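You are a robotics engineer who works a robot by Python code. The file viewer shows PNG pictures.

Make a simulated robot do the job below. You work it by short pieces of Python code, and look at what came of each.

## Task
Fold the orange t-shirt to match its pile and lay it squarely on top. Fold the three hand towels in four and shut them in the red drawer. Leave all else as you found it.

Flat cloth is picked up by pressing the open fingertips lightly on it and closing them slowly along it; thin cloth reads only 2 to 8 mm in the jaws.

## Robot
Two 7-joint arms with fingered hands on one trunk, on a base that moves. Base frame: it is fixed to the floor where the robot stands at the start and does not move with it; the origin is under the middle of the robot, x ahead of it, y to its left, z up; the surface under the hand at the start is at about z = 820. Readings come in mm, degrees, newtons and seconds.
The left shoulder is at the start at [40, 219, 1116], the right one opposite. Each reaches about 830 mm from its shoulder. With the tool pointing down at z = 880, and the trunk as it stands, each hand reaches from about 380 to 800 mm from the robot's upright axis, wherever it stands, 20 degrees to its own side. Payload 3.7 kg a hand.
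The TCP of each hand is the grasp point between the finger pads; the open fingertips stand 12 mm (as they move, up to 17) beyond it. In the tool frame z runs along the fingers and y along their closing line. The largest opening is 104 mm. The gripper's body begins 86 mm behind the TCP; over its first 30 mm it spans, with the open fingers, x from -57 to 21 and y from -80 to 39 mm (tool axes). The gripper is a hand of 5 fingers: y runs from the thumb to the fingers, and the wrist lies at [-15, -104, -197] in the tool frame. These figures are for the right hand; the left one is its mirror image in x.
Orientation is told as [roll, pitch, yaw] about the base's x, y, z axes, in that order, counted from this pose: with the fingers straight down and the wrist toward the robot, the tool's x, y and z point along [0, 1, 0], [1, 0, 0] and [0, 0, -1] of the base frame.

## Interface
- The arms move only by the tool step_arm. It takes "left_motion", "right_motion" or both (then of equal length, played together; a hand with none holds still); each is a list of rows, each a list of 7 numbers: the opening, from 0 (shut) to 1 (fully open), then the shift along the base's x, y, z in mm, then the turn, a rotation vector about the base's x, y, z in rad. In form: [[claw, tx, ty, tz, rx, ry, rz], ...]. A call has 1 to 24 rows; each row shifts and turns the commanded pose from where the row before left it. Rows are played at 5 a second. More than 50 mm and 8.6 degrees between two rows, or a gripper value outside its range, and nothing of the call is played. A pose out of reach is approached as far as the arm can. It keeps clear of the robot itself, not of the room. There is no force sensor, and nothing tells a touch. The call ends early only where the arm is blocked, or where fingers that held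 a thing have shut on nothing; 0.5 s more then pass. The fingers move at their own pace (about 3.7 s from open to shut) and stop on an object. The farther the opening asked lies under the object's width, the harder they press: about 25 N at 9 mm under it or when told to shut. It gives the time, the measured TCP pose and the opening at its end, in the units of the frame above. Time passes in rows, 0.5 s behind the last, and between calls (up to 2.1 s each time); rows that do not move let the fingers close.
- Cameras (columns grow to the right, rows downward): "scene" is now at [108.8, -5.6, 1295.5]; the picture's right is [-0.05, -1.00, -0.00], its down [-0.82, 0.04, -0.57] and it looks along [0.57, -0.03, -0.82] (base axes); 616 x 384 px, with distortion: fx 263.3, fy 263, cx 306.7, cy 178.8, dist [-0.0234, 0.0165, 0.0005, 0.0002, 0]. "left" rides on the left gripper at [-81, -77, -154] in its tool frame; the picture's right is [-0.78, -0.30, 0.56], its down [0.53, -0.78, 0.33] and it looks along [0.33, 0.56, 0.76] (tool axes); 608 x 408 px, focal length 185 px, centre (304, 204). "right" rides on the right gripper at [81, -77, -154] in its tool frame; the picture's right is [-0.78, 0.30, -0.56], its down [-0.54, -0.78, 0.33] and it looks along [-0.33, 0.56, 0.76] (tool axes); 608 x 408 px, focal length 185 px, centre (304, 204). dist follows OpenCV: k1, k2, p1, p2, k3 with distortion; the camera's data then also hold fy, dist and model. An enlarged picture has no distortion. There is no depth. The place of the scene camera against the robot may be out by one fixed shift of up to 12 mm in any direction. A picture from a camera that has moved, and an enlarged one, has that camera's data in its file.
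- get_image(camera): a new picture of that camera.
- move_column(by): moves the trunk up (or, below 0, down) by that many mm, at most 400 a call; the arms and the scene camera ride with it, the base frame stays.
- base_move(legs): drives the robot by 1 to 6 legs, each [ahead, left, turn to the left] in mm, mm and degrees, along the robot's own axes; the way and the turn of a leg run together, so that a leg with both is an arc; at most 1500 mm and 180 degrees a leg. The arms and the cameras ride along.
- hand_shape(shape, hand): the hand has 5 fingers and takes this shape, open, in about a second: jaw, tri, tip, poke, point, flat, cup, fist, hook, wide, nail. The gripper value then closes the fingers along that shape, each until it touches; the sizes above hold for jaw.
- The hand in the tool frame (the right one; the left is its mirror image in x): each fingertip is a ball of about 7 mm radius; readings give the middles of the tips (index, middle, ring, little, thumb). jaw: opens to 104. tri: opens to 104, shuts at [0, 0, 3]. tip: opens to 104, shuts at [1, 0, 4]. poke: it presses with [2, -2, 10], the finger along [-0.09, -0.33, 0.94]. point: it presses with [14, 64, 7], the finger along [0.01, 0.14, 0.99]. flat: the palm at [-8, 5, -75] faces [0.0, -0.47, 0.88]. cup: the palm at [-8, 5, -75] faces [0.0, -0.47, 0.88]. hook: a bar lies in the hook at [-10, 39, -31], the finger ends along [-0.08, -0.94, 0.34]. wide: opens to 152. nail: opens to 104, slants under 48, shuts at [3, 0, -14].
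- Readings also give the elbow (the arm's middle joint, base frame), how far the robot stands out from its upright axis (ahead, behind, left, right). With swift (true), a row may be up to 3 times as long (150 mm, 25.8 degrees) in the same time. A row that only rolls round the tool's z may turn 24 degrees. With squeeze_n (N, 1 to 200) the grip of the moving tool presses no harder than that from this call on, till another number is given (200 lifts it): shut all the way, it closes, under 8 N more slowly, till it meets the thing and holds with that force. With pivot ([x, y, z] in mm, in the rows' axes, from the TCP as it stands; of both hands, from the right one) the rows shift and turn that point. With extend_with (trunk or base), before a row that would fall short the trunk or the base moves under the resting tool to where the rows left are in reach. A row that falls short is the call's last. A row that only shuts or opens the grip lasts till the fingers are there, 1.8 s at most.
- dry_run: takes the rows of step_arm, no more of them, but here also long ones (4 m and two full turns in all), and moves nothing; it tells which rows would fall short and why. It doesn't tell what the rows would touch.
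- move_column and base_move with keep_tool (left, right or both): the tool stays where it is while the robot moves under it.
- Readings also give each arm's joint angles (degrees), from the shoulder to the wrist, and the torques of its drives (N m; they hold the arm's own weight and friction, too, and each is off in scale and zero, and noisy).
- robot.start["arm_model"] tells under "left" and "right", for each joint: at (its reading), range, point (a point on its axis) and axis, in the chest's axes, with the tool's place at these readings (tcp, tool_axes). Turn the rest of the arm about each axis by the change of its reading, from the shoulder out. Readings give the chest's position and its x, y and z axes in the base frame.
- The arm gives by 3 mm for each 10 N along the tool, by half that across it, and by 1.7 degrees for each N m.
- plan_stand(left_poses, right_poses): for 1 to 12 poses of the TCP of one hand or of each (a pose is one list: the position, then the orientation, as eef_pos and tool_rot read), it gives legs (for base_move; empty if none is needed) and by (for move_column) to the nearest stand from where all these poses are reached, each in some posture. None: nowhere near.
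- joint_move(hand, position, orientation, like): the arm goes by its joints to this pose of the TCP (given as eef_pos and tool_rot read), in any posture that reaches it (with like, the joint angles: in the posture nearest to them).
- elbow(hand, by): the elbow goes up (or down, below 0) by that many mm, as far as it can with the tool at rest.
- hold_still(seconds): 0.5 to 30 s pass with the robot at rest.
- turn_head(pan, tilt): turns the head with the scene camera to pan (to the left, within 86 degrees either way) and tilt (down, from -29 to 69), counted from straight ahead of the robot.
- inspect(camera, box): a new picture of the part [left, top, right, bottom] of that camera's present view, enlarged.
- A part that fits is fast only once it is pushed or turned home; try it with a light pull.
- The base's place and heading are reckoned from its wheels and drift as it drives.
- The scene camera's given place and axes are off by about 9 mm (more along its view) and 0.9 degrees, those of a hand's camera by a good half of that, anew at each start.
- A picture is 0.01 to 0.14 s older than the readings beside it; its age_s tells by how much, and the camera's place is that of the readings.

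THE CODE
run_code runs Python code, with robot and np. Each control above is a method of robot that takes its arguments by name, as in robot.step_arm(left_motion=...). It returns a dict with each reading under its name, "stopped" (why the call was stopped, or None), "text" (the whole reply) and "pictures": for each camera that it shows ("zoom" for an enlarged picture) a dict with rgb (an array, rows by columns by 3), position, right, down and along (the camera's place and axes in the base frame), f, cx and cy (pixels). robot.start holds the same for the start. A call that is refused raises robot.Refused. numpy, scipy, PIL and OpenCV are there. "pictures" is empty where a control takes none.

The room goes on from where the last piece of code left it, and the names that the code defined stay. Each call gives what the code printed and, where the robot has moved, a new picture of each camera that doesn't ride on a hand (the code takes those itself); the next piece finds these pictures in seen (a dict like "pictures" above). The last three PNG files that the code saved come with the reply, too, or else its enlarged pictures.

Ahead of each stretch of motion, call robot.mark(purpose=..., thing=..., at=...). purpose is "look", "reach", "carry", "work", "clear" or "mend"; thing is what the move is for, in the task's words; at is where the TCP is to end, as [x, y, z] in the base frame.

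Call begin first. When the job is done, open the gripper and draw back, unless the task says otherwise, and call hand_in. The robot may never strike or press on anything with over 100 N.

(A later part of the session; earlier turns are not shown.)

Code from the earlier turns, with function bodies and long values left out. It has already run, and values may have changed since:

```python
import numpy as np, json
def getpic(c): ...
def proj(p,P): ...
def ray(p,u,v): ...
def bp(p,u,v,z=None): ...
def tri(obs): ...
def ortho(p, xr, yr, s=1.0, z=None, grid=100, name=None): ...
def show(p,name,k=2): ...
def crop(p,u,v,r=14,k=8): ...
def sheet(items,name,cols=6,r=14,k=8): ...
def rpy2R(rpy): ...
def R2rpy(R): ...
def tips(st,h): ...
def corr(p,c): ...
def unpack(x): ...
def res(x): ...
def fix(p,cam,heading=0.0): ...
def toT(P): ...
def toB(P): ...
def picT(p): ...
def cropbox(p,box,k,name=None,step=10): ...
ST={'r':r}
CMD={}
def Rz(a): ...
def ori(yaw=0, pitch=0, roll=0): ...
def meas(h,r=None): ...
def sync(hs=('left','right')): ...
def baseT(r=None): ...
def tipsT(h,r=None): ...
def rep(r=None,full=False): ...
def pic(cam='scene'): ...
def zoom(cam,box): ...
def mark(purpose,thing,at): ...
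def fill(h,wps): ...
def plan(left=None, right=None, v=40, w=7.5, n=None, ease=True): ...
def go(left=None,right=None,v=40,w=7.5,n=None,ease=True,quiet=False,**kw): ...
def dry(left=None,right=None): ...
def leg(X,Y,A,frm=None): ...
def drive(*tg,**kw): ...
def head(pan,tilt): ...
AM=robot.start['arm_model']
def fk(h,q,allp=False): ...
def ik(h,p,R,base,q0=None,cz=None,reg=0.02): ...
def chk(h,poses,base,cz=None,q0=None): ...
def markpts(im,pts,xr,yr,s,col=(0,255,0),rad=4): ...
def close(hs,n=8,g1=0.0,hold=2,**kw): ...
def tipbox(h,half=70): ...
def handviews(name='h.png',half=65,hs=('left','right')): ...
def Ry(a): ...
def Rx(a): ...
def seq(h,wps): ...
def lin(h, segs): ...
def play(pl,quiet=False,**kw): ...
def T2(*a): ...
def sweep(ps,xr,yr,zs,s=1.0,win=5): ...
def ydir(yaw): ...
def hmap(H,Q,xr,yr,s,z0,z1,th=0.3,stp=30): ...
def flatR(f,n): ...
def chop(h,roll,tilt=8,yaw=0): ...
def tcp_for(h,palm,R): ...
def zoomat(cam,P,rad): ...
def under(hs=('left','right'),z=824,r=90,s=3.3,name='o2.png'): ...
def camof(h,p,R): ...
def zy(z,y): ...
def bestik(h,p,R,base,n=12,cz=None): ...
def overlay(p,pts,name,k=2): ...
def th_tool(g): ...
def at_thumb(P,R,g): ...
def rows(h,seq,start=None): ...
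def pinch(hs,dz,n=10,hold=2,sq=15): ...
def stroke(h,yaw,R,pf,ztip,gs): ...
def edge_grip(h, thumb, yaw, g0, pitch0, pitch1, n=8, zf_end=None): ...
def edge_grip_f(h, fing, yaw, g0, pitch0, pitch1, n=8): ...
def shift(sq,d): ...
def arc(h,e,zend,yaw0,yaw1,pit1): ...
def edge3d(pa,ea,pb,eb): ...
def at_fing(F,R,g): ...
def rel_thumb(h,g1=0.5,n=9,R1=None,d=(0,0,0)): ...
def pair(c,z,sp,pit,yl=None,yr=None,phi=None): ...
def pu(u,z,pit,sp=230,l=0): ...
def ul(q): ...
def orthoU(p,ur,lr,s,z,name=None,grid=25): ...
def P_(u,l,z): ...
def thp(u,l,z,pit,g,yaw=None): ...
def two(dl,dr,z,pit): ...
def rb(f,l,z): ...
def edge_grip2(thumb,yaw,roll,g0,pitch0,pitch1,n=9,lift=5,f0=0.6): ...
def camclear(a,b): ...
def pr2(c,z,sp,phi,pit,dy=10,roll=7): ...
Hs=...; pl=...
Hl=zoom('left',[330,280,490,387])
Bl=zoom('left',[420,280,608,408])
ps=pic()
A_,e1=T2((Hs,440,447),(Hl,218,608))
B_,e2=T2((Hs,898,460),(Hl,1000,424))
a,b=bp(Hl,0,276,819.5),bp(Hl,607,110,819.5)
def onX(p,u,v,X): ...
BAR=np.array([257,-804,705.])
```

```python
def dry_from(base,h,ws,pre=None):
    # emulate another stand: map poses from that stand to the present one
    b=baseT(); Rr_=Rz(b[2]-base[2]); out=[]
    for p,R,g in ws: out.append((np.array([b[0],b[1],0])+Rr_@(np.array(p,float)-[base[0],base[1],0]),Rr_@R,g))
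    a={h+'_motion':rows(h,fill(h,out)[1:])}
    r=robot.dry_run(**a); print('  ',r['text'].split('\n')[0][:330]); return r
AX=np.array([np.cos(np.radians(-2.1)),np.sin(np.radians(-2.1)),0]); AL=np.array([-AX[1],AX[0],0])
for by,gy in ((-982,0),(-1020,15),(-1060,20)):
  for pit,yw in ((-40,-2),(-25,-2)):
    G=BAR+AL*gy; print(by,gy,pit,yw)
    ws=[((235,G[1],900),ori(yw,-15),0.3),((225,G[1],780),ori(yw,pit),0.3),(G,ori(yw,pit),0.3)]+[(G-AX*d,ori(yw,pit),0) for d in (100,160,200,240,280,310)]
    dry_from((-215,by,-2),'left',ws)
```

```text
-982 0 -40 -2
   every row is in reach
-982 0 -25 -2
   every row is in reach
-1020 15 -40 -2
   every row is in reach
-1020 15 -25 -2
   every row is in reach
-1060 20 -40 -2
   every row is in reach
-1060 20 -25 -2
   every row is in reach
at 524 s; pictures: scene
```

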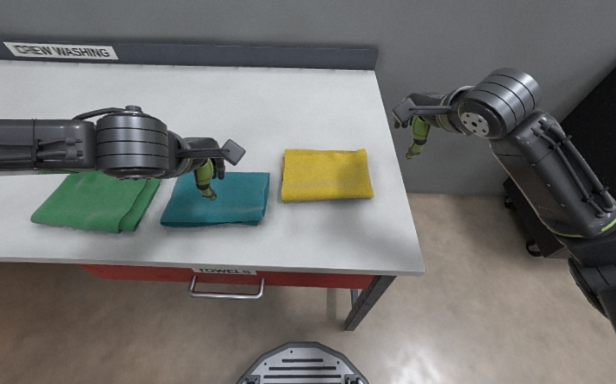

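```python
BS=(-215,-960,-2)
G=BAR+AL*10
dry_from(BS,'left',[((235,G[1],900),ori(-2,-15),0.3),((225,G[1],780),ori(-2,-35),0.3),(G,ori(-2,-35),0.3)]+[(G-AX*d,ori(-2,-35),0) for d in (100,160,200,240,280,320)])
dry_from(BS,'left',[((365,-500,850),ori(-2,-10),0.6),((285,-500,830),ori(-2,-45),0.5),((250,-560,900),ori(-2,-30),0),((200,-620,760),ori(-2,-5),0),((100,-620,680),ori(-2,0),0),((100,-620,880),ori(-2,0),0)])
dry_from(BS,'left',[((285,-780,830),ori(-2,-45),0.5),((150,-780,880),ori(-60,-10),0),((130,-800,760),ori(-92,-5),0),((130,-700,680),ori(-92,0),0)])
dry_from(BS,'right',[((460,-1040,850),ori(-2,-10),0.6),((275,-1040,830),ori(-2,-45),0.5),((230,-1000,900),ori(-2,-30),0),((200,-980,760),ori(-2,-5),0),((90,-980,680),ori(-2,0),0),((100,-980,880),ori(-2,0),0)])
dry_from(BS,'right',[((275,-1040,830),ori(-2,-45),0.5),((150,-980,880),ori(60,-10),0),((130,-900,760),ori(88,-5),0),((130,-1000,680),ori(88,0),0)])
```

```text
every row is in reach
   every row is in reach
   every row is in reach
   every row is in reach
   every row is in reach
at 524 s; pictures: scene
```

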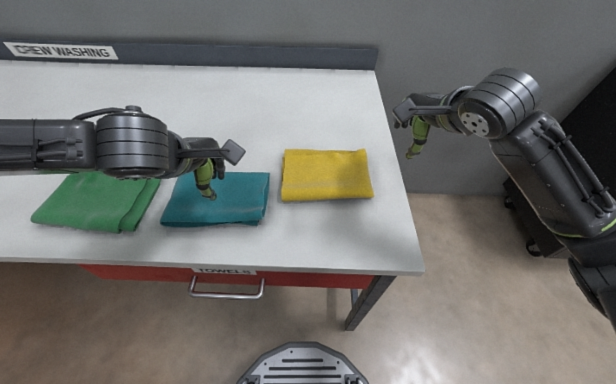

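```python
mark('reach','red drawer',BAR+AL*10)
drive(BS)
Rh=ori(-2,-35); G=BAR+AL*10; pre=G-Rh[:,2]*55
L=[((212,G[1],850),ori(-2,-20),0.35),(pre,Rh,0.35)]
r=dry(left=L)
if r['text'].startswith('every row'):
    go(left=L,v=38)
    Hs=zoomat('scene',(260,-800,715),130); show(Hs,'s.png',2)
    Hl=zoom('left',tipbox('left',110)); show(Hl,'a.png',2)
```

```text
t 526.4 stopped: None base [-217.09 -960.87   -1.9 ] chest z 1154.4
  left T [ 217.1 -807.   935.5] rpy [ 0.1  0.  -2.4] err [0. 0. 0.] w 36.2 tipz [931.8 931.3 934.6 947.7 932. ] elb [  46. -507. 1183.]
  right T [  290.7 -1189.8   975.6] rpy [ 0.1 -9.8  1.6] err [0. 0. 0.] w 62.5 tipz [978.1 978.3 981.6 994.5 965.2] elb [  -10. -1392.   992.]
every row is in reach
left fingertips at the last pose, as now bent (base frame): [[469.0, -694.0, 762.0], [465.0, -678.0, 762.0], [459.0, -663.0, 766.0], [450.0, -649.0, 777.0], [427.0, -699.0, 733.0]]
t 528.1 stopped: None base [-216.99 -960.89   -1.9 ] chest z 1153.8
  left T [ 225.7 -793.2  750.2] rpy [ -0.  -35.1  -2.1] err [-0.2 -0.3  0.1] w 36.4 tipz [761.5 761.2 764.8 776.  732.7] elb [  38. -535. 1026.]
  right T [  290.9 -1189.8   975.8] rpy [ 0.1 -9.8  1.6] err [0.2 0.  0.2] w 62.5 tipz [978.3 978.5 981.8 994.7 965.4] elb [   -9. -1393.   992.]
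at 528 s; pictures: scene, s.png, a.png
```

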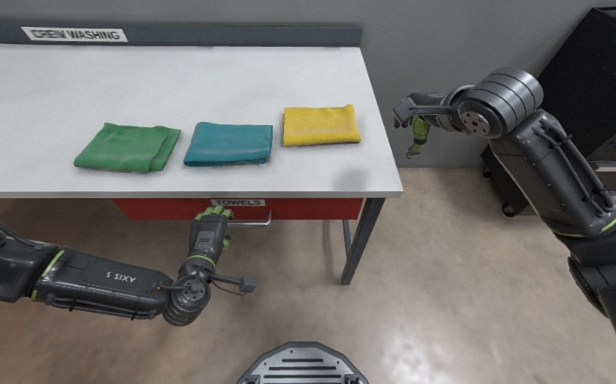

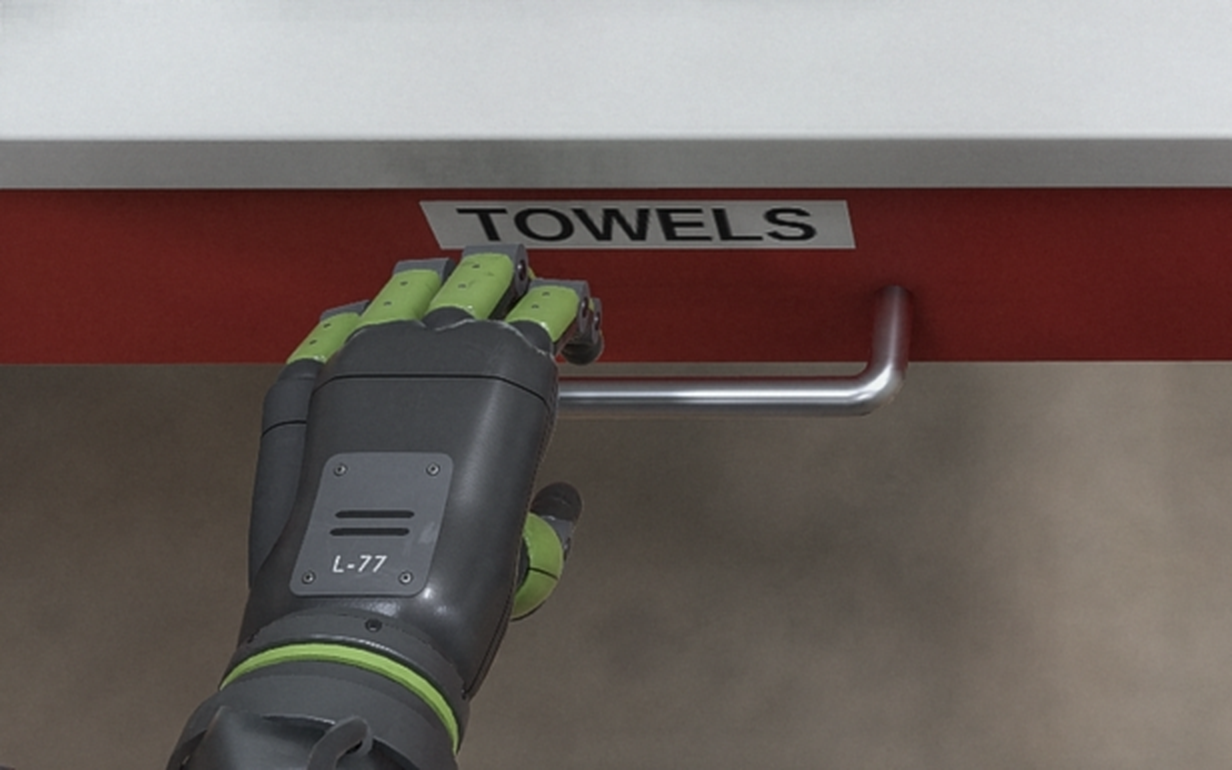

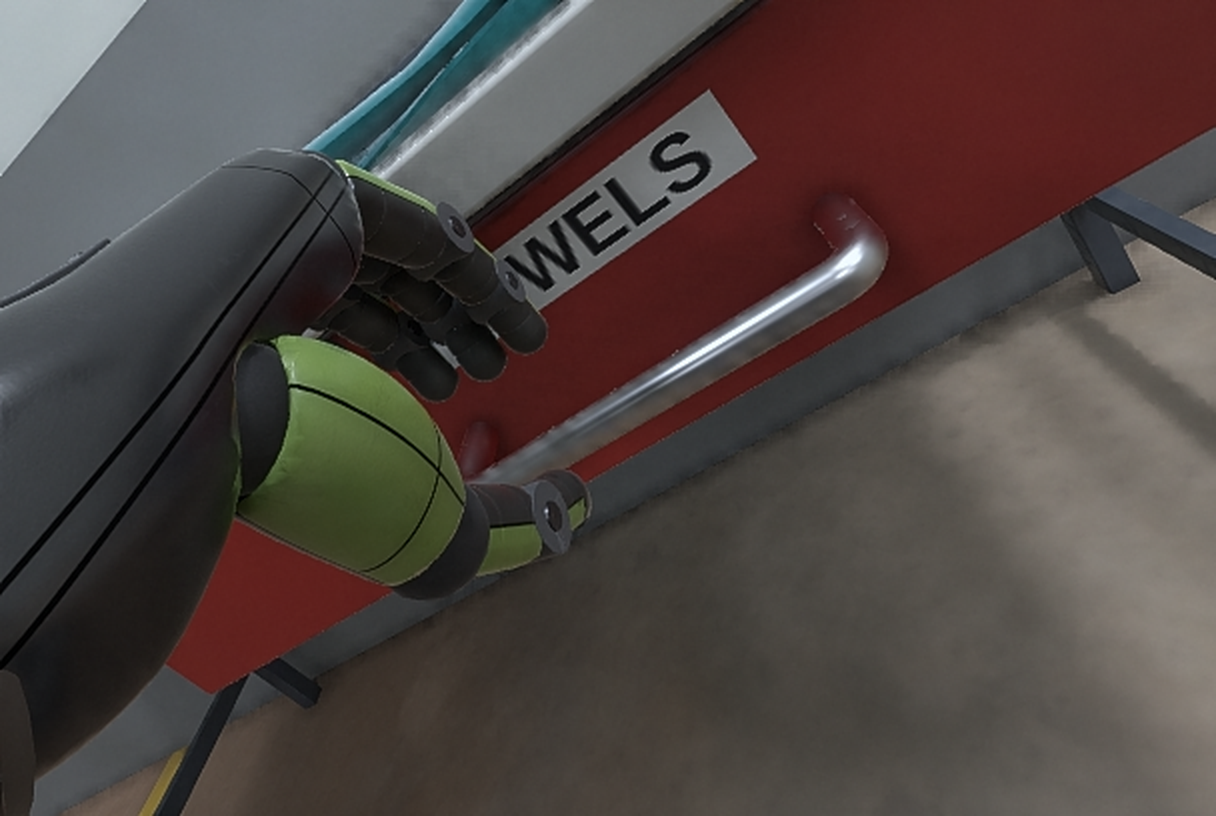

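```python
def plane(p,a,b): n=np.cross(ray(p,a[0]/2,a[1]/2),ray(p,b[0]/2,b[1]/2)); n/=np.linalg.norm(n); return n,n@p['position']
def line2(P1,P2,Ys):
    return [np.linalg.solve(np.array([P1[0],P2[0],[0,1,0]]),[P1[1],P2[1],y]).round(1) for y in Ys]
print('bar',line2(plane(Hs,(600,396),(850,395)),plane(Hl,(520,461),(830,283)),(-750,-800,-860)))
print('label',T2((Hs,856,248),(Hl,757,157)),T2((Hs,848,201),(Hl,709,89)),'post',T2((Hs,893,296),(Hl,838,218)))
print('front bottom',line2(plane(Hs,(20,364),(1200,361)),plane(Hl,(213,693),(1210,131)),(-600,-800,-1000)))
```

```text
bar [array([ 249.7, -750. ,  728.8]), array([ 249. , -800. ,  727.5]), array([ 248. , -860. ,  726.1])]
label (array([ 287., -882.,  755.]), array([0.1, 0.1])) (array([ 288., -882.,  781.]), array([0.2, 0.2])) post (array([ 289., -892.,  720.]), array([0.8, 0.8]))
front bottom [array([ 298.1, -600. ,  677.5]), array([ 290.8, -800. ,  679.3]), array([  283.6, -1000. ,   681. ])]
at 528 s; pictures: none, as the robot has not moved
```

```python
BAR=np.array([249,-806,727.5]); G=BAR+Rh[:,2]*5
mark('reach','red drawer',G)
play({'left':lin('left',[(G-Rh[:,2]*28,Rh,0.32,2),(G,Rh,0.3,3),(G,Rh,0.0,6)])},squeeze_n=25)
Hl=zoom('left',tipbox('left',70)); show(Hl,'a.png',2)
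print(tipsT('left').round(1))
```

```text
t 531.7 stopped: None base [-216.99 -960.89   -1.9 ] chest z 1154.2
  left T [ 250.5 -806.1  724. ] rpy [  0.  -34.8  -2.1] err [-1.4 -0.   0.6] w 13.6 tipz [728.7 729.8 729.3 740.5 715.3] elb [  50. -557. 1013.]
  right T [  290.6 -1189.9   975.8] rpy [ 0.1 -9.8  1.6] err [-0.1 -0.1  0.2] w 62.5 tipz [978.3 978.5 981.8 994.7 965.4] elb [  -10. -1392.   992.]
[[ 261.9 -812.2  728.7]
 [ 264.3 -795.9  729.8]
 [ 259.6 -779.4  729.3]
 [ 254.9 -762.7  740.5]
 [ 241.5 -806.1  715.3]]
at 532 s; pictures: scene, a.png
```

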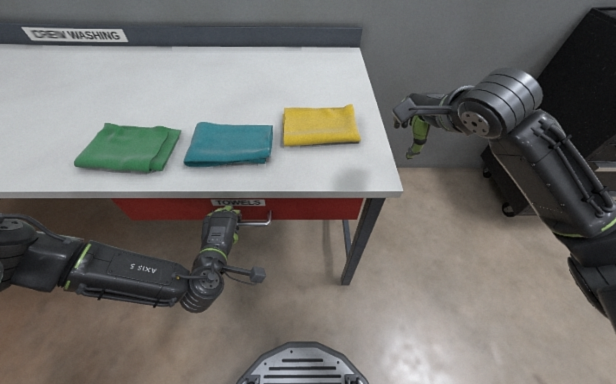

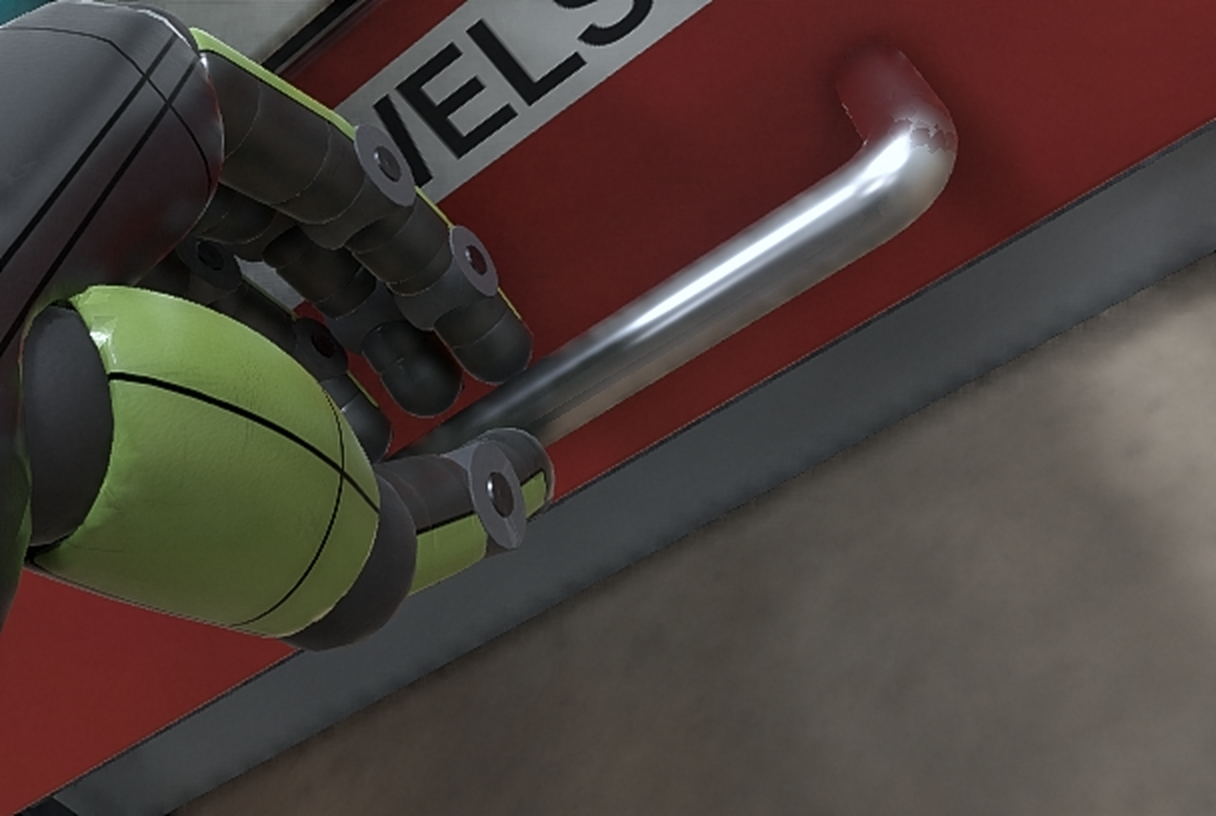

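```python
Hs2=zoomat('scene',(255,-810,725),70); show(Hs2,'s.png',2)
Hr=zoomat('right',(255,-810,725),120); show(Hr,'b.png',2)
P=line2(plane(Hs,(600,396),(850,395)),plane(Hl,(560,395),(860,212)),(-806,))[0]
p,R=meas('left'); print(P,'in tool',(R.T@(P-p)).round(1)); print(ST['r']['left_fingertips'])
```

```text
[ 252.  -806.   721.9] in tool [0.2 0.  2.6]
[[-5.7, 12.2, 2.8], [10.7, 14.3, 2.9], [27.0, 9.7, 0.3], [43.5, 11.7, -12.0], [-0.3, -12.3, 2.0]]
at 532 s; pictures: s.png, b.png
```

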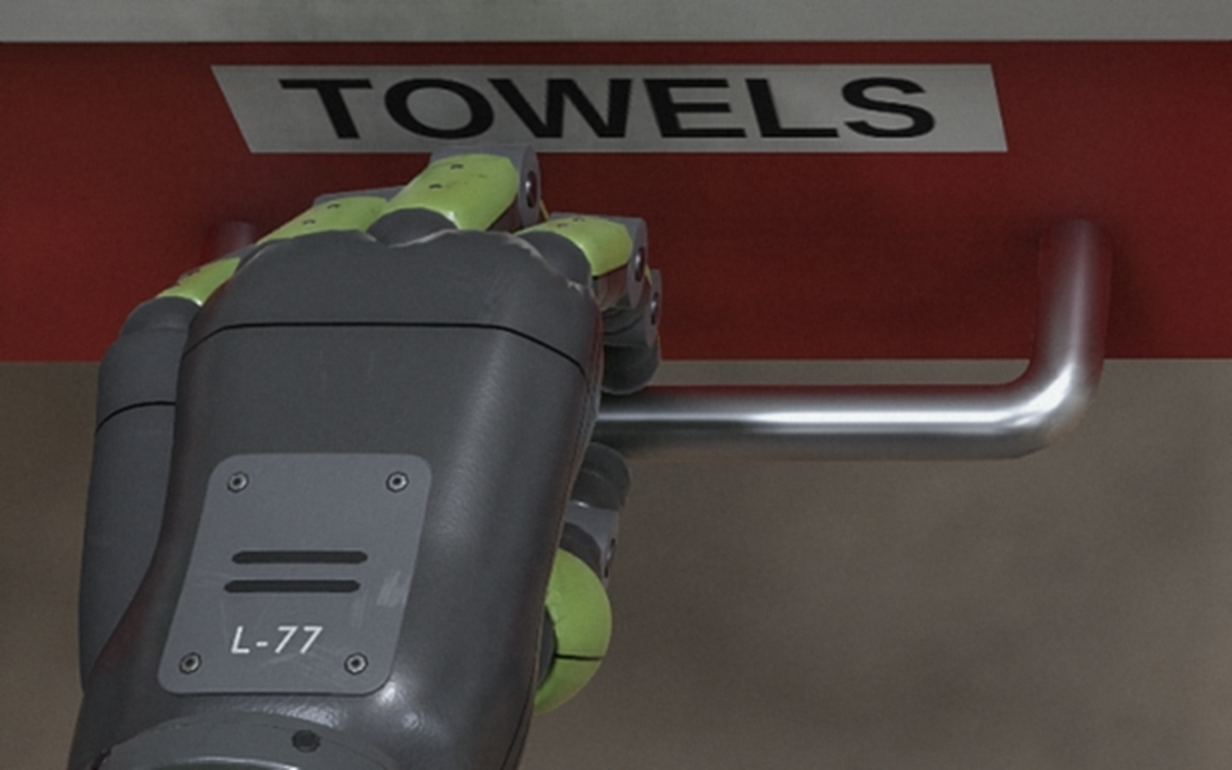

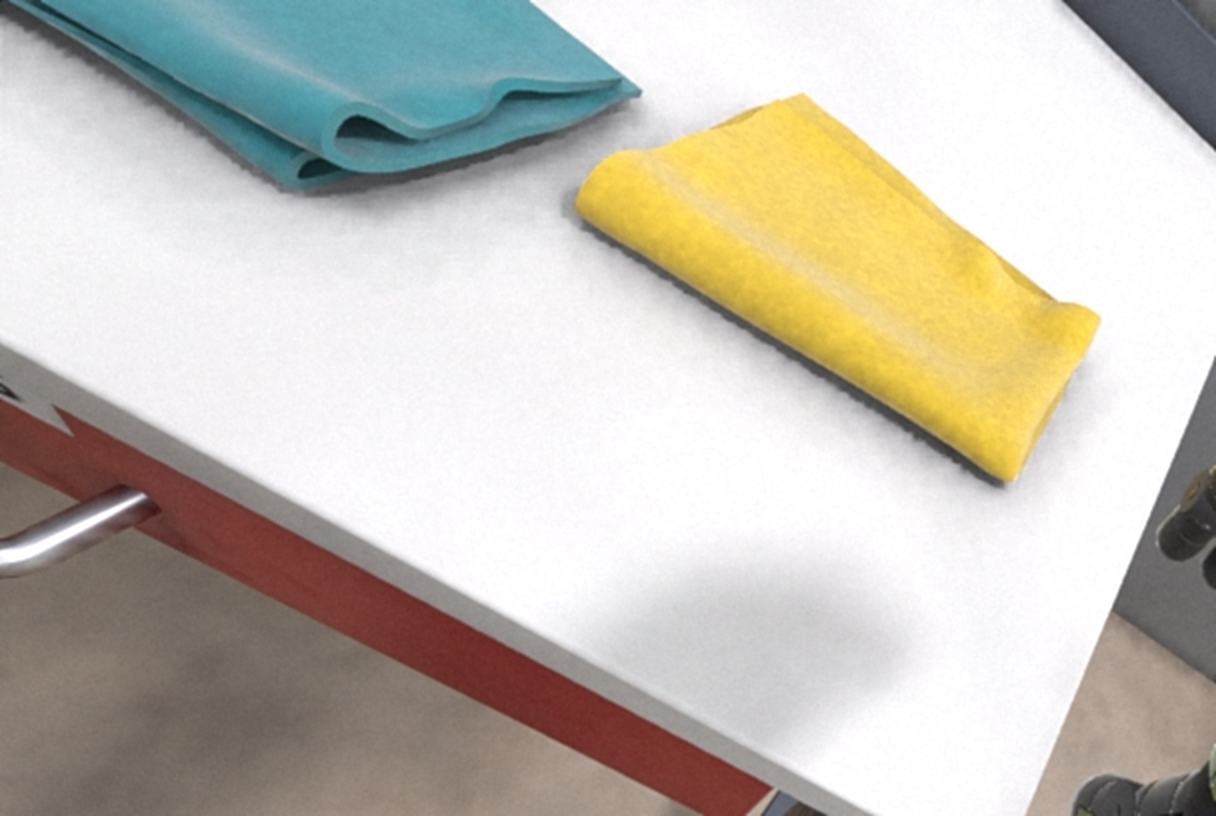

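```python
G=meas('left')[0]+Rh[:,2]*11.5
play({'left':lin('left',[(None,None,0.22,2),(G,Rh,0.22,2),(G,Rh,0.0,5)])},squeeze_n=25)
print(ST['r']['left_fingertips'])
mark('work','red drawer',G-AX*310)
ok=play({'left':lin('left',[(G-AX*6,None,0,1),(G-AX*18,None,0,1),(G-AX*162,None,0,8),(G-AX*180,None,0,2)])})
rep(full=True)
p=pic(); show(p,'s.png',2)
Hl=zoom('left',tipbox('left',90)); show(Hl,'a.png',2)
```

```text
t 536.1 stopped: None base [-216.99 -960.89   -1.9 ] chest z 1154.2
  left T [ 257.1 -806.8  713.3] rpy [  0.2 -34.7  -2.5] err [-0.  -0.5 -1.3] w 7.3 tipz [715.7 716.2 719.8 728.9 706.4] elb [  50. -560. 1009.]
  right T [  291.3 -1189.6   975.4] rpy [ 0.1 -9.8  1.6] err [ 0.6  0.2 -0.2] w 62.5 tipz [977.9 978.1 981.4 994.3 965. ] elb [  -10. -1392.   992.]
[[-5.6, 8.7, 3.1], [12.4, 9.6, 3.2], [27.9, 11.5, 0.1], [42.6, 7.9, -13.3], [-0.4, -9.6, 1.8]]
t 539.0 stopped: None base [-216.99 -960.89   -1.9 ] chest z 1153.6
  left T [  80.4 -799.8  714.6] rpy [  0.1 -35.   -2. ] err [ 3.2 -0.   0. ] w 7.0 tipz [717.  718.  721.2 729.  707.6] elb [ -49. -527.  951.]
  right T [  290.9 -1189.5   975.6] rpy [ 0.1 -9.8  1.6] err [0.2 0.4 0. ] w 62.5 tipz [978.1 978.3 981.6 994.5 965.2] elb [   -9. -1393.   992.]
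t 539.0 stopped: None base [-216.99 -960.89   -1.9 ] chest z 1153.6
  left T [  80.4 -799.8  714.6] rpy [  0.1 -35.   -2. ] err [ 3.2 -0.   0. ] w 7.0 tipz [717.  718.  721.2 729.  707.6] elb [ -49. -527.  951.]
    q [30.8, 46.7, -117.5, 119.5, -57.4, -95.6, 116.8] tq [6.51, 3.84, 2.85, 6.37, -2.91, -1.66, 0.24] tips [[-5.6, 8.7, 3.1], [11.0, 9.7, 2.7], [27.9, 11.5, 0.1], [43.8, 8.0, -11.9], [-0.4, -9.6, 1.8]]
  right T [  290.9 -1189.5   975.6] rpy [ 0.1 -9.8  1.6] err [0.2 0.4 0. ] w 62.5 tipz [978.1 978.3 981.6 994.5 965.2] elb [   -9. -1393.   992.]
    q [43.6, 42.4, -30.7, 121.2, 35.4, -90.9, 40.0] tq [13.28, 3.63, 4.24, 2.51, -0.54, 0.65, 0.03] tips [[5.6, 38.4, 4.1], [-11.0, 38.3, 3.9], [-26.8, 38.7, 0.5], [-43.1, 41.2, -12.1], [0.1, -39.1, 3.8]]
at 539 s; pictures: scene, s.png, a.png
```

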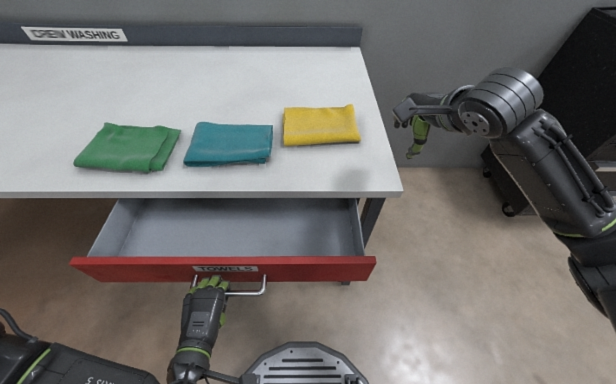

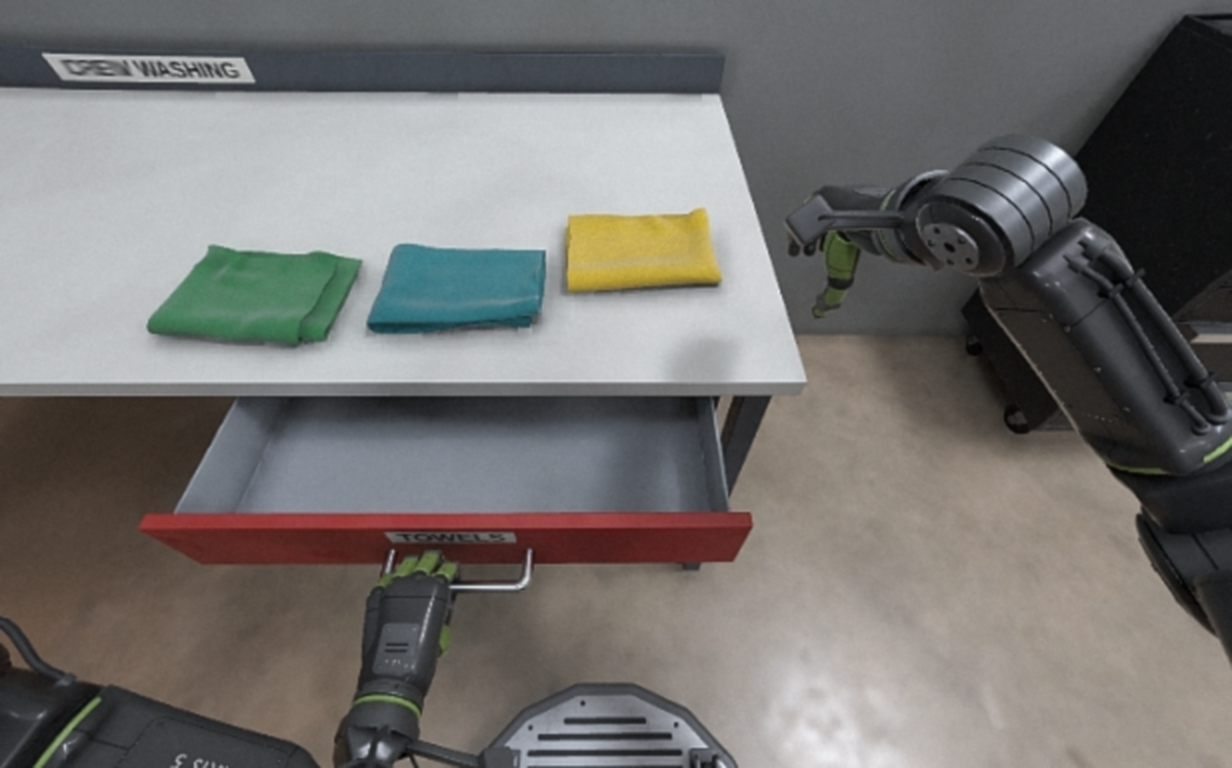

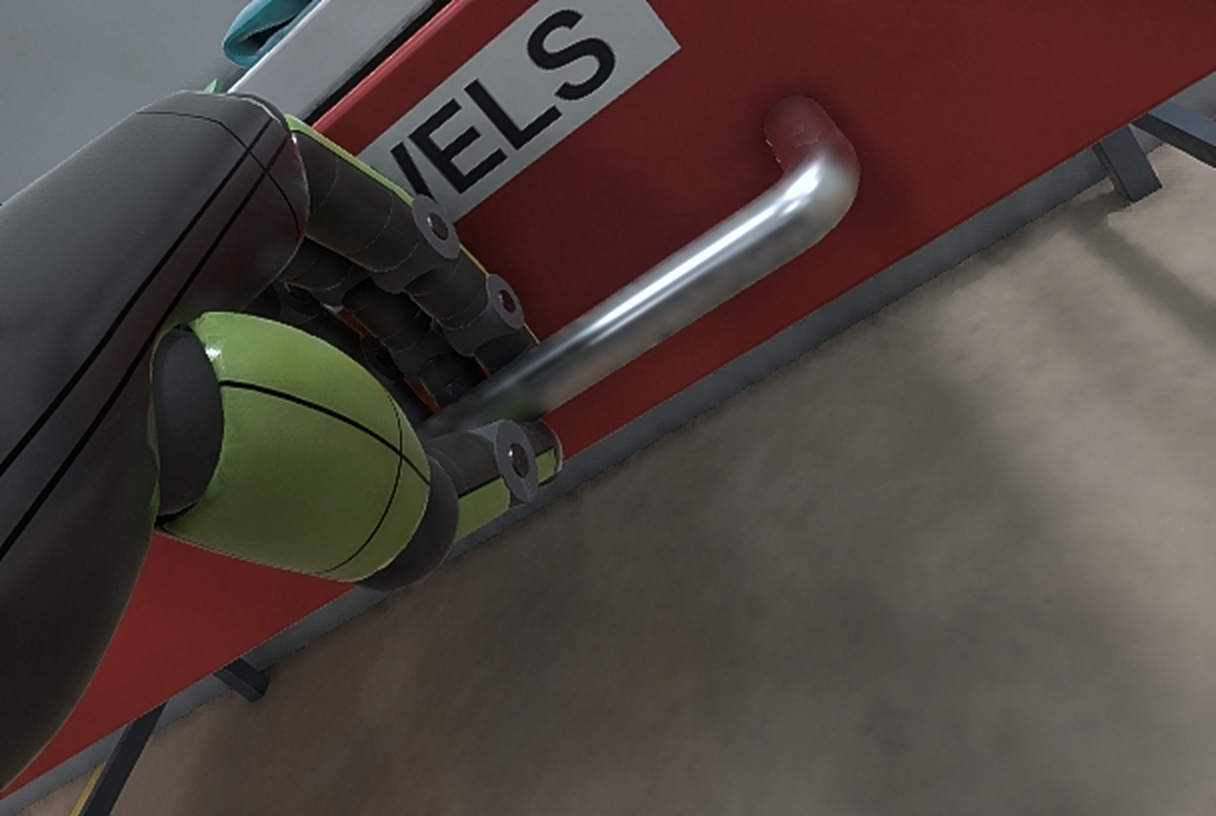

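```python
for d,n in ((225,4),(265,4),(300,4)):
    ok=play({'left':lin('left',[(G-AX*d,None,0,n)])},quiet=True)
    e=(meas('left')[0]-CMD['left'][0]); print(d,ok,e.round(1),ST['r']['left_grip_width'],ST['r']['left_joint torques'])
    if not ok or e@AX>6 or ST['r']['left_grip_width']>10: break
rep(full=True)
p=pic(); show(p,'s.png',2)
```

```text
225 True [ 2.3 -0.1  0.3] 6.6 [4.26, 3.39, 1.75, 6.33, -3.02, -1.49, 0.3]
265 True [2.3 0.1 0.3] 6.6 [2.55, 4.37, 0.67, 6.73, -2.95, -1.4, 0.26]
300 True [2.6 0.3 0.2] 6.4 [-0.46, 4.11, -0.57, 6.38, -3.07, -1.44, 0.25]
t 542.5 stopped: None base [-216.99 -960.89   -1.9 ] chest z 1154.5
  left T [ -40.1 -795.   714.8] rpy [  0.1 -35.2  -2.3] err [2.6 0.3 0.2] w 6.4 tipz [718.2 718.2 721.4 729.2 707.8] elb [-146. -519.  930.]
    q [4.9, 48.2, -110.6, 118.3, -78.4, -99.6, 113.4] tq [-0.46, 4.11, -0.57, 6.38, -3.07, -1.44, 0.25] tips [[-7.1, 10.0, 2.9], [11.0, 9.7, 2.7], [27.9, 11.5, 0.1], [44.2, 7.6, -12.2], [-0.4, -9.6, 1.8]]
  right T [  290.6 -1189.4   975.3] rpy [ 0.1 -9.8  1.6] err [-0.1  0.4 -0.3] w 62.5 tipz [977.8 978.  981.3 994.2 964.9] elb [  -10. -1393.   992.]
    q [43.5, 42.4, -30.8, 121.0, 35.3, -90.7, 39.9] tq [13.37, 4.2, 4.25, 3.11, -0.49, 0.58, 0.04] tips [[5.6, 38.4, 4.1], [-11.0, 38.3, 3.9], [-26.8, 38.7, 0.5], [-43.1, 41.2, -12.1], [0.1, -39.1, 3.8]]
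at 543 s; pictures: scene, s.png
```

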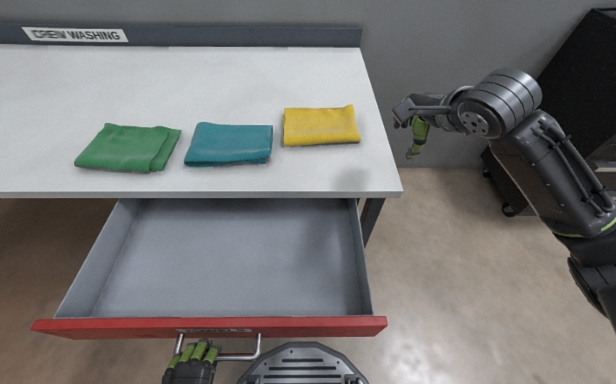

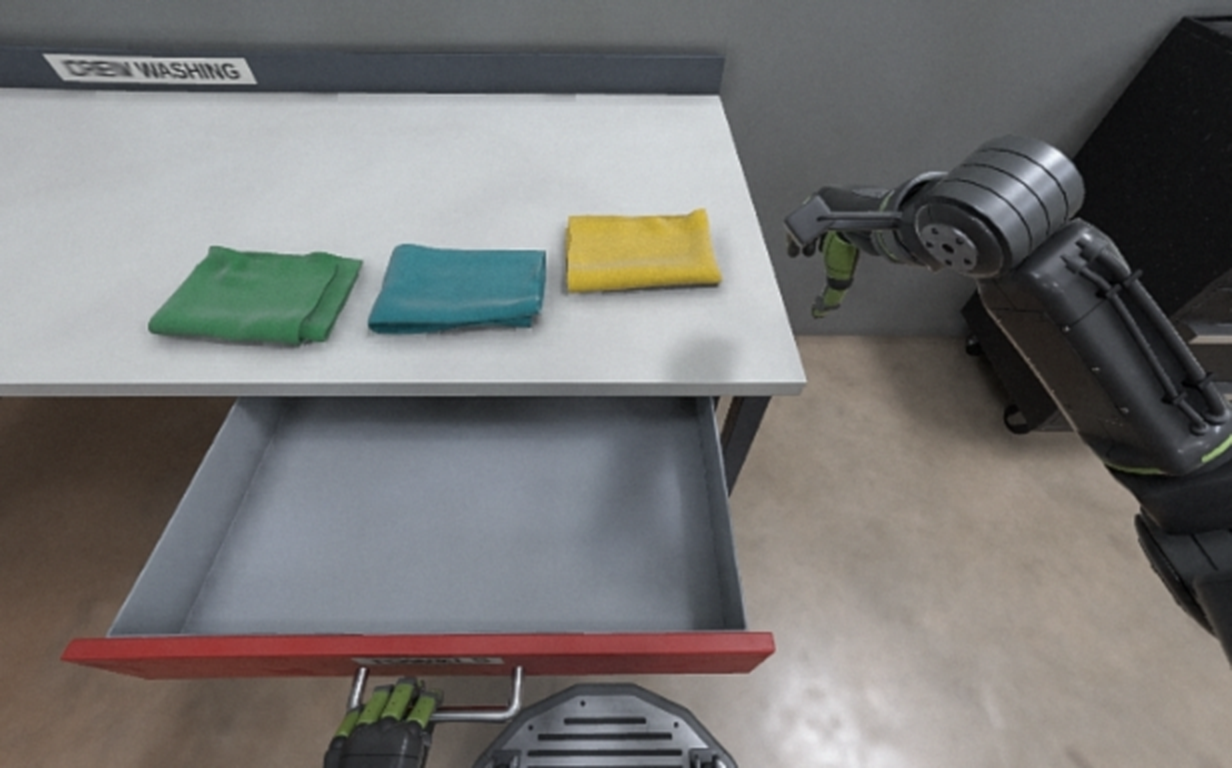

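```python
Ds=zoomat('scene',(160,-810,740),260); show(Ds,'s.png',2)
Zs=zoomat('scene',(430,-780,830),280); ortho(Zs,(260,640),(-1200,-350),1.4,z=832,grid=50,name='o.png')
pr=pic('right'); show(pr,'a.png',2)
```

```text
at 543 s; pictures: s.png, o.png, a.png
```

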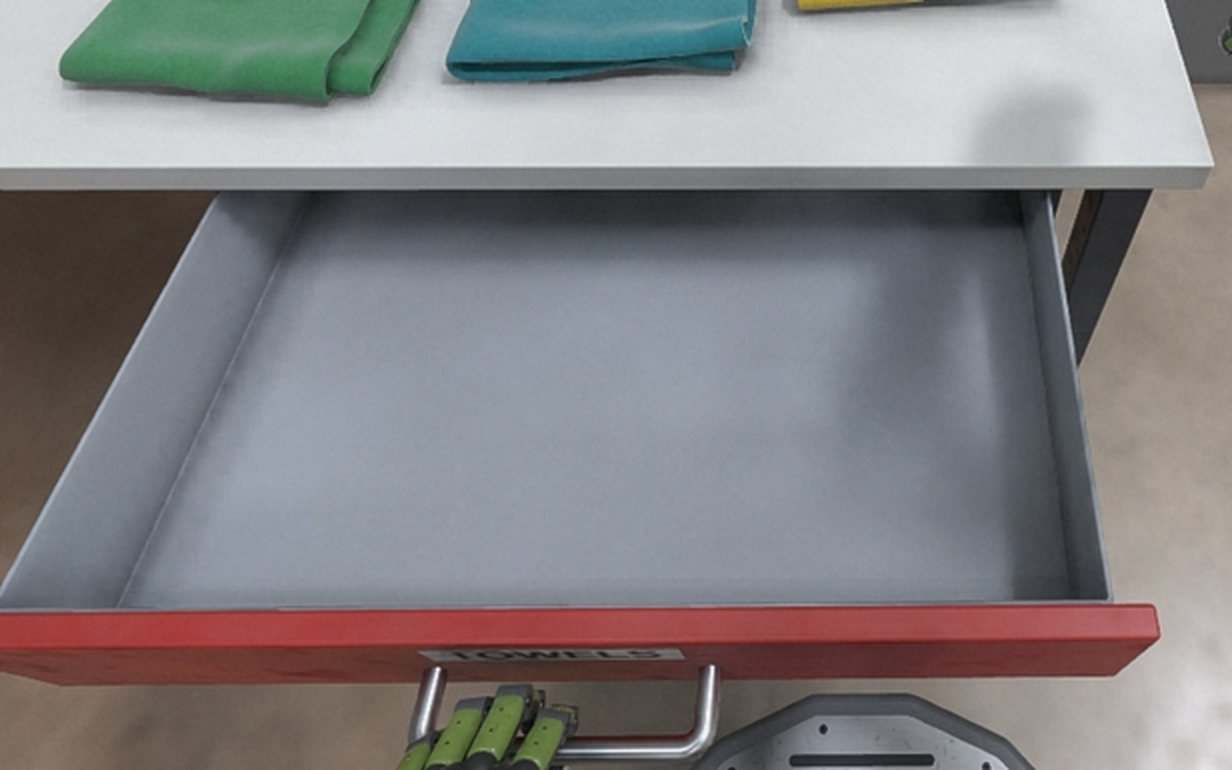

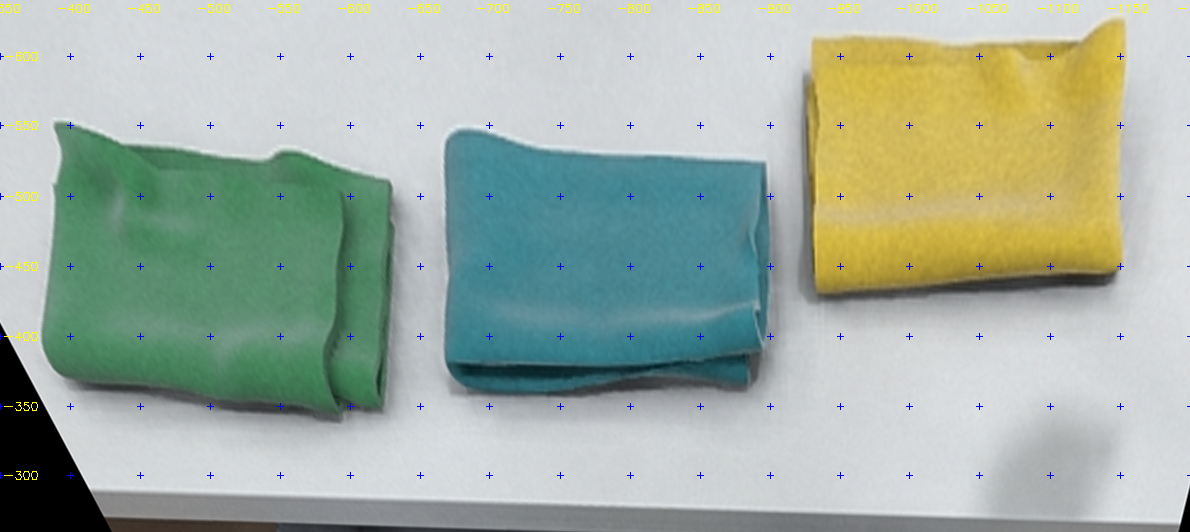

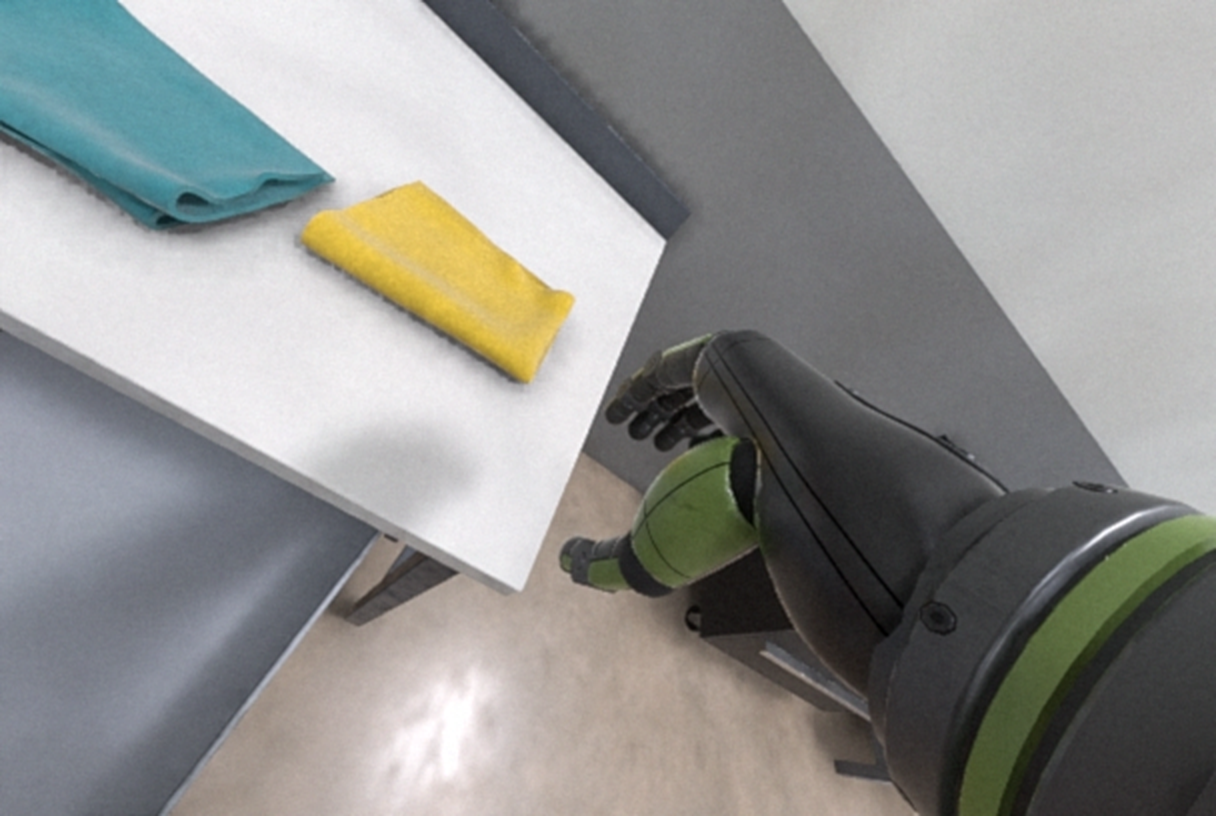

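```python
def lineX(P1,P2,Xs): return [np.linalg.solve(np.array([P1[0],P2[0],[1,0,0]]),[P1[1],P2[1],x]).round(1) for x in Xs]
print('right wall top',lineX(plane(Ds,(1049,193),(1112,600)),plane(pr,(378,535),(165,812)),(50,250)))
for zt in (775,783):
    lt=[bp(Ds,u/2,v/2,zt).round(0) for u,v in ((217,193),(0,590))]; rt=[bp(Ds,u/2,v/2,zt).round(0) for u,v in ((1049,193),(1112,600))]
    print(zt,'tops',lt,rt)
    for zf in (670,680,690,700):
        print('   ',zf,[bp(Ds,u/2,v/2,zf).round(0)[:2] for u,v in ((308,195),(117,605),(1022,200),(1074,600))])
print('panel inner top',[bp(Ds,u/2,v/2,786).round(0) for u,v in ((10,612),(600,609),(1150,603))],'outer',[bp(Ds,u/2,v/2,786).round(0) for u,v in ((10,648),(1155,638))])
print('table edge',[bp(Ds,u/2,v/2,819.5).round(0) for u,v in ((10,168),(600,167),(1205,166))])
```

```text
right wall top [array([   50. , -1109. ,   786.7]), array([  250. , -1117.7,   779.2])]
775 tops [array([ 306., -501.,  775.]), array([  37., -494.,  775.])] [array([  286., -1120.,   775.]), array([    9., -1110.,   775.])]
    670 [array([ 379., -494.]), array([  52., -486.]), array([  353., -1123.]), array([   32., -1112.])]
    680 [array([ 372., -501.]), array([  50., -494.]), array([  346., -1121.]), array([   29., -1110.])]
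    690 [array([ 364., -508.]), array([  47., -501.]), array([  339., -1118.]), array([   27., -1108.])]
    700 [array([ 357., -515.]), array([  45., -508.]), array([  332., -1116.]), array([   25., -1105.])]
783 tops [array([ 300., -508.,  783.]), array([  35., -501.,  783.])] [array([  280., -1118.,   783.]), array([    7., -1108.,   783.])]
    670 [array([ 379., -494.]), array([  52., -486.]), array([  353., -1123.]), array([   32., -1112.])]
    680 [array([ 372., -501.]), array([  50., -494.]), array([  346., -1121.]), array([   29., -1110.])]
    690 [array([ 364., -508.]), array([  47., -501.]), array([  339., -1118.]), array([   27., -1108.])]
    700 [array([ 357., -515.]), array([  45., -508.]), array([  332., -1116.]), array([   25., -1105.])]
panel inner top [array([  23., -515.,  786.]), array([  12., -830.,  786.]), array([    4., -1128.,   786.])] outer [array([   5., -525.,  786.]), array([  -13., -1127.,   786.])]
table edge [array([ 299., -387.,  820.]), array([ 287., -795.,  820.]), array([  274., -1223.,   820.])]
at 543 s; pictures: none, as the robot has not moved
```

```python
YD=-2.0
Ft=np.array([415,-786,840.]); Rp=ori(YD,-8)
pre=at_fing(Ft+[0,0,38],Rp,0.55)
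L=[((-58,-795,760),ori(YD,-38),0.35),((-42,-790,830),ori(YD,-48),0.38),((80,-788,862),ori(YD,-45),0.45),((260,-786,900),ori(YD,-22),0.55),(pre,Rp,0.55)]
r=dry(left=L)
if r['text'].startswith('every row'):
    mark('clear','red drawer',L[1][0])
    play({'left':lin('left',[(CMD['left'][0]+AX*2.5,None,0.35,7)])},quiet=True)
    mark('reach','teal hand towel',at_fing(Ft,Rp,0.55))
    go(left=L,v=38)
    under(('left',),z=840,r=130,s=2.6)
    p=pic(); show(p,'s.png',2)
```

```text
left hand would fall short: row 4, 5 (row 4: joint 4 at its end (1 is at the shoulder); short by 183.0 mm and 23.0 degrees; another posture of the arm reaches the last pose; with extend_with the robot looks for a place from which the rows are in reach)
left fingertips at the last pose, as now bent (base frame): [[601.0, -647.0, 876.0], [596.0, -629.0, 876.0], [592.0, -613.0, 879.0], [584.0, -598.0, 891.0], [580.0, -645.0, 874.0]]
at 543 s; pictures: scene
```

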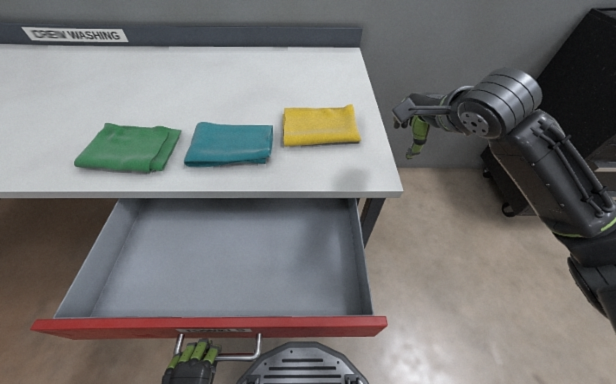

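```python
def dryplan(left=None,right=None,**kw):
    pl_=plan(left,right,**kw); a={}
    for h,s in pl_.items():
        k=int(np.ceil(len(s)/24)); s2=s[k-1::k]
        if s2[-1] is not s[-1]: s2=(s2+[s[-1]])[-24:] if len(s2)<24 else s2[:-1]+[s[-1]]
        a[h+'_motion']=rows(h,s2)
    r=robot.dry_run(**a); print(len(s),'rows:',r['text'].split('\n')[0][:300]); return r['text'].startswith('every row')
opts={
 'flat':[((-58,-795,760),ori(YD,-40),0.35),((-42,-790,825),ori(YD,-52),0.38),((80,-788,835),ori(YD,-52),0.45),((220,-786,860),ori(YD,-42),0.5),((330,-786,892),ori(YD,-22),0.55),(pre,Rp,0.55)],
 'yawed':[((-58,-795,760),ori(YD,-38),0.35),((-42,-790,825),ori(YD-15,-45),0.38),((80,-788,835),ori(YD-35,-42),0.45),((220,-786,865),ori(YD-30,-32),0.5),((330,-786,892),ori(YD-12,-18),0.55),(pre,Rp,0.55)],
 'wide':[((-58,-795,760),ori(YD,-38),0.35),((-42,-770,825),ori(YD-10,-48),0.38),((80,-700,835),ori(YD-20,-45),0.45),((230,-720,865),ori(YD-20,-35),0.5),((335,-770,892),ori(YD-8,-18),0.55),(pre,Rp,0.55)]}
for k_,L in opts.items(): print(k_); dryplan(left=L,v=38)
```

```text
flat
17 rows: every row is in reach
yawed
17 rows: every row is in reach
wide
18 rows: every row is in reach
at 543 s; pictures: scene
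```

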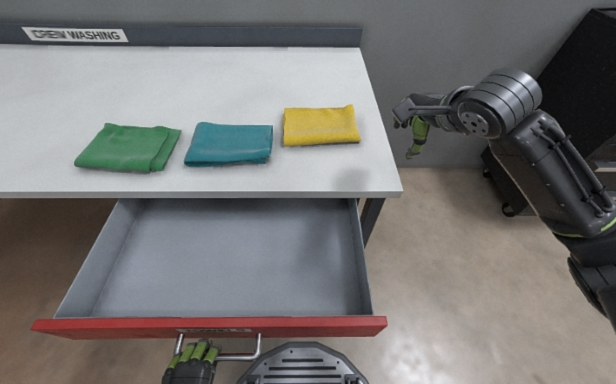

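```python
L=opts['yawed']
mark('clear','red drawer',L[1][0])
play({'left':lin('left',[(CMD['left'][0]+AX*2.5,None,0.35,7)])},quiet=True)
mark('reach','teal hand towel',at_fing(Ft,Rp,0.55))
go(left=L,v=38)
under(('left',),z=840,r=130,s=2.6)
p=pic(); show(p,'s.png',2)
```

```text
t 549.9 stopped: None base [-216.99 -960.89   -1.9 ] chest z 1155.1
  left T [ 378.7 -784.8  877.4] rpy [-0.2 -8.2 -1.8] err [ 0.5 -0.   0.5] w 56.3 tipz [878.6 878.6 881.8 895.1 868.6] elb [  74. -536. 1126.]
  right T [  290.4 -1189.6   975.7] rpy [ 0.1 -9.8  1.6] err [-0.4  0.2  0.1] w 62.5 tipz [978.2 978.4 981.7 994.6 965.3] elb [  -10. -1393.   992.]
at 550 s; pictures: scene, o2.png, s.png
```

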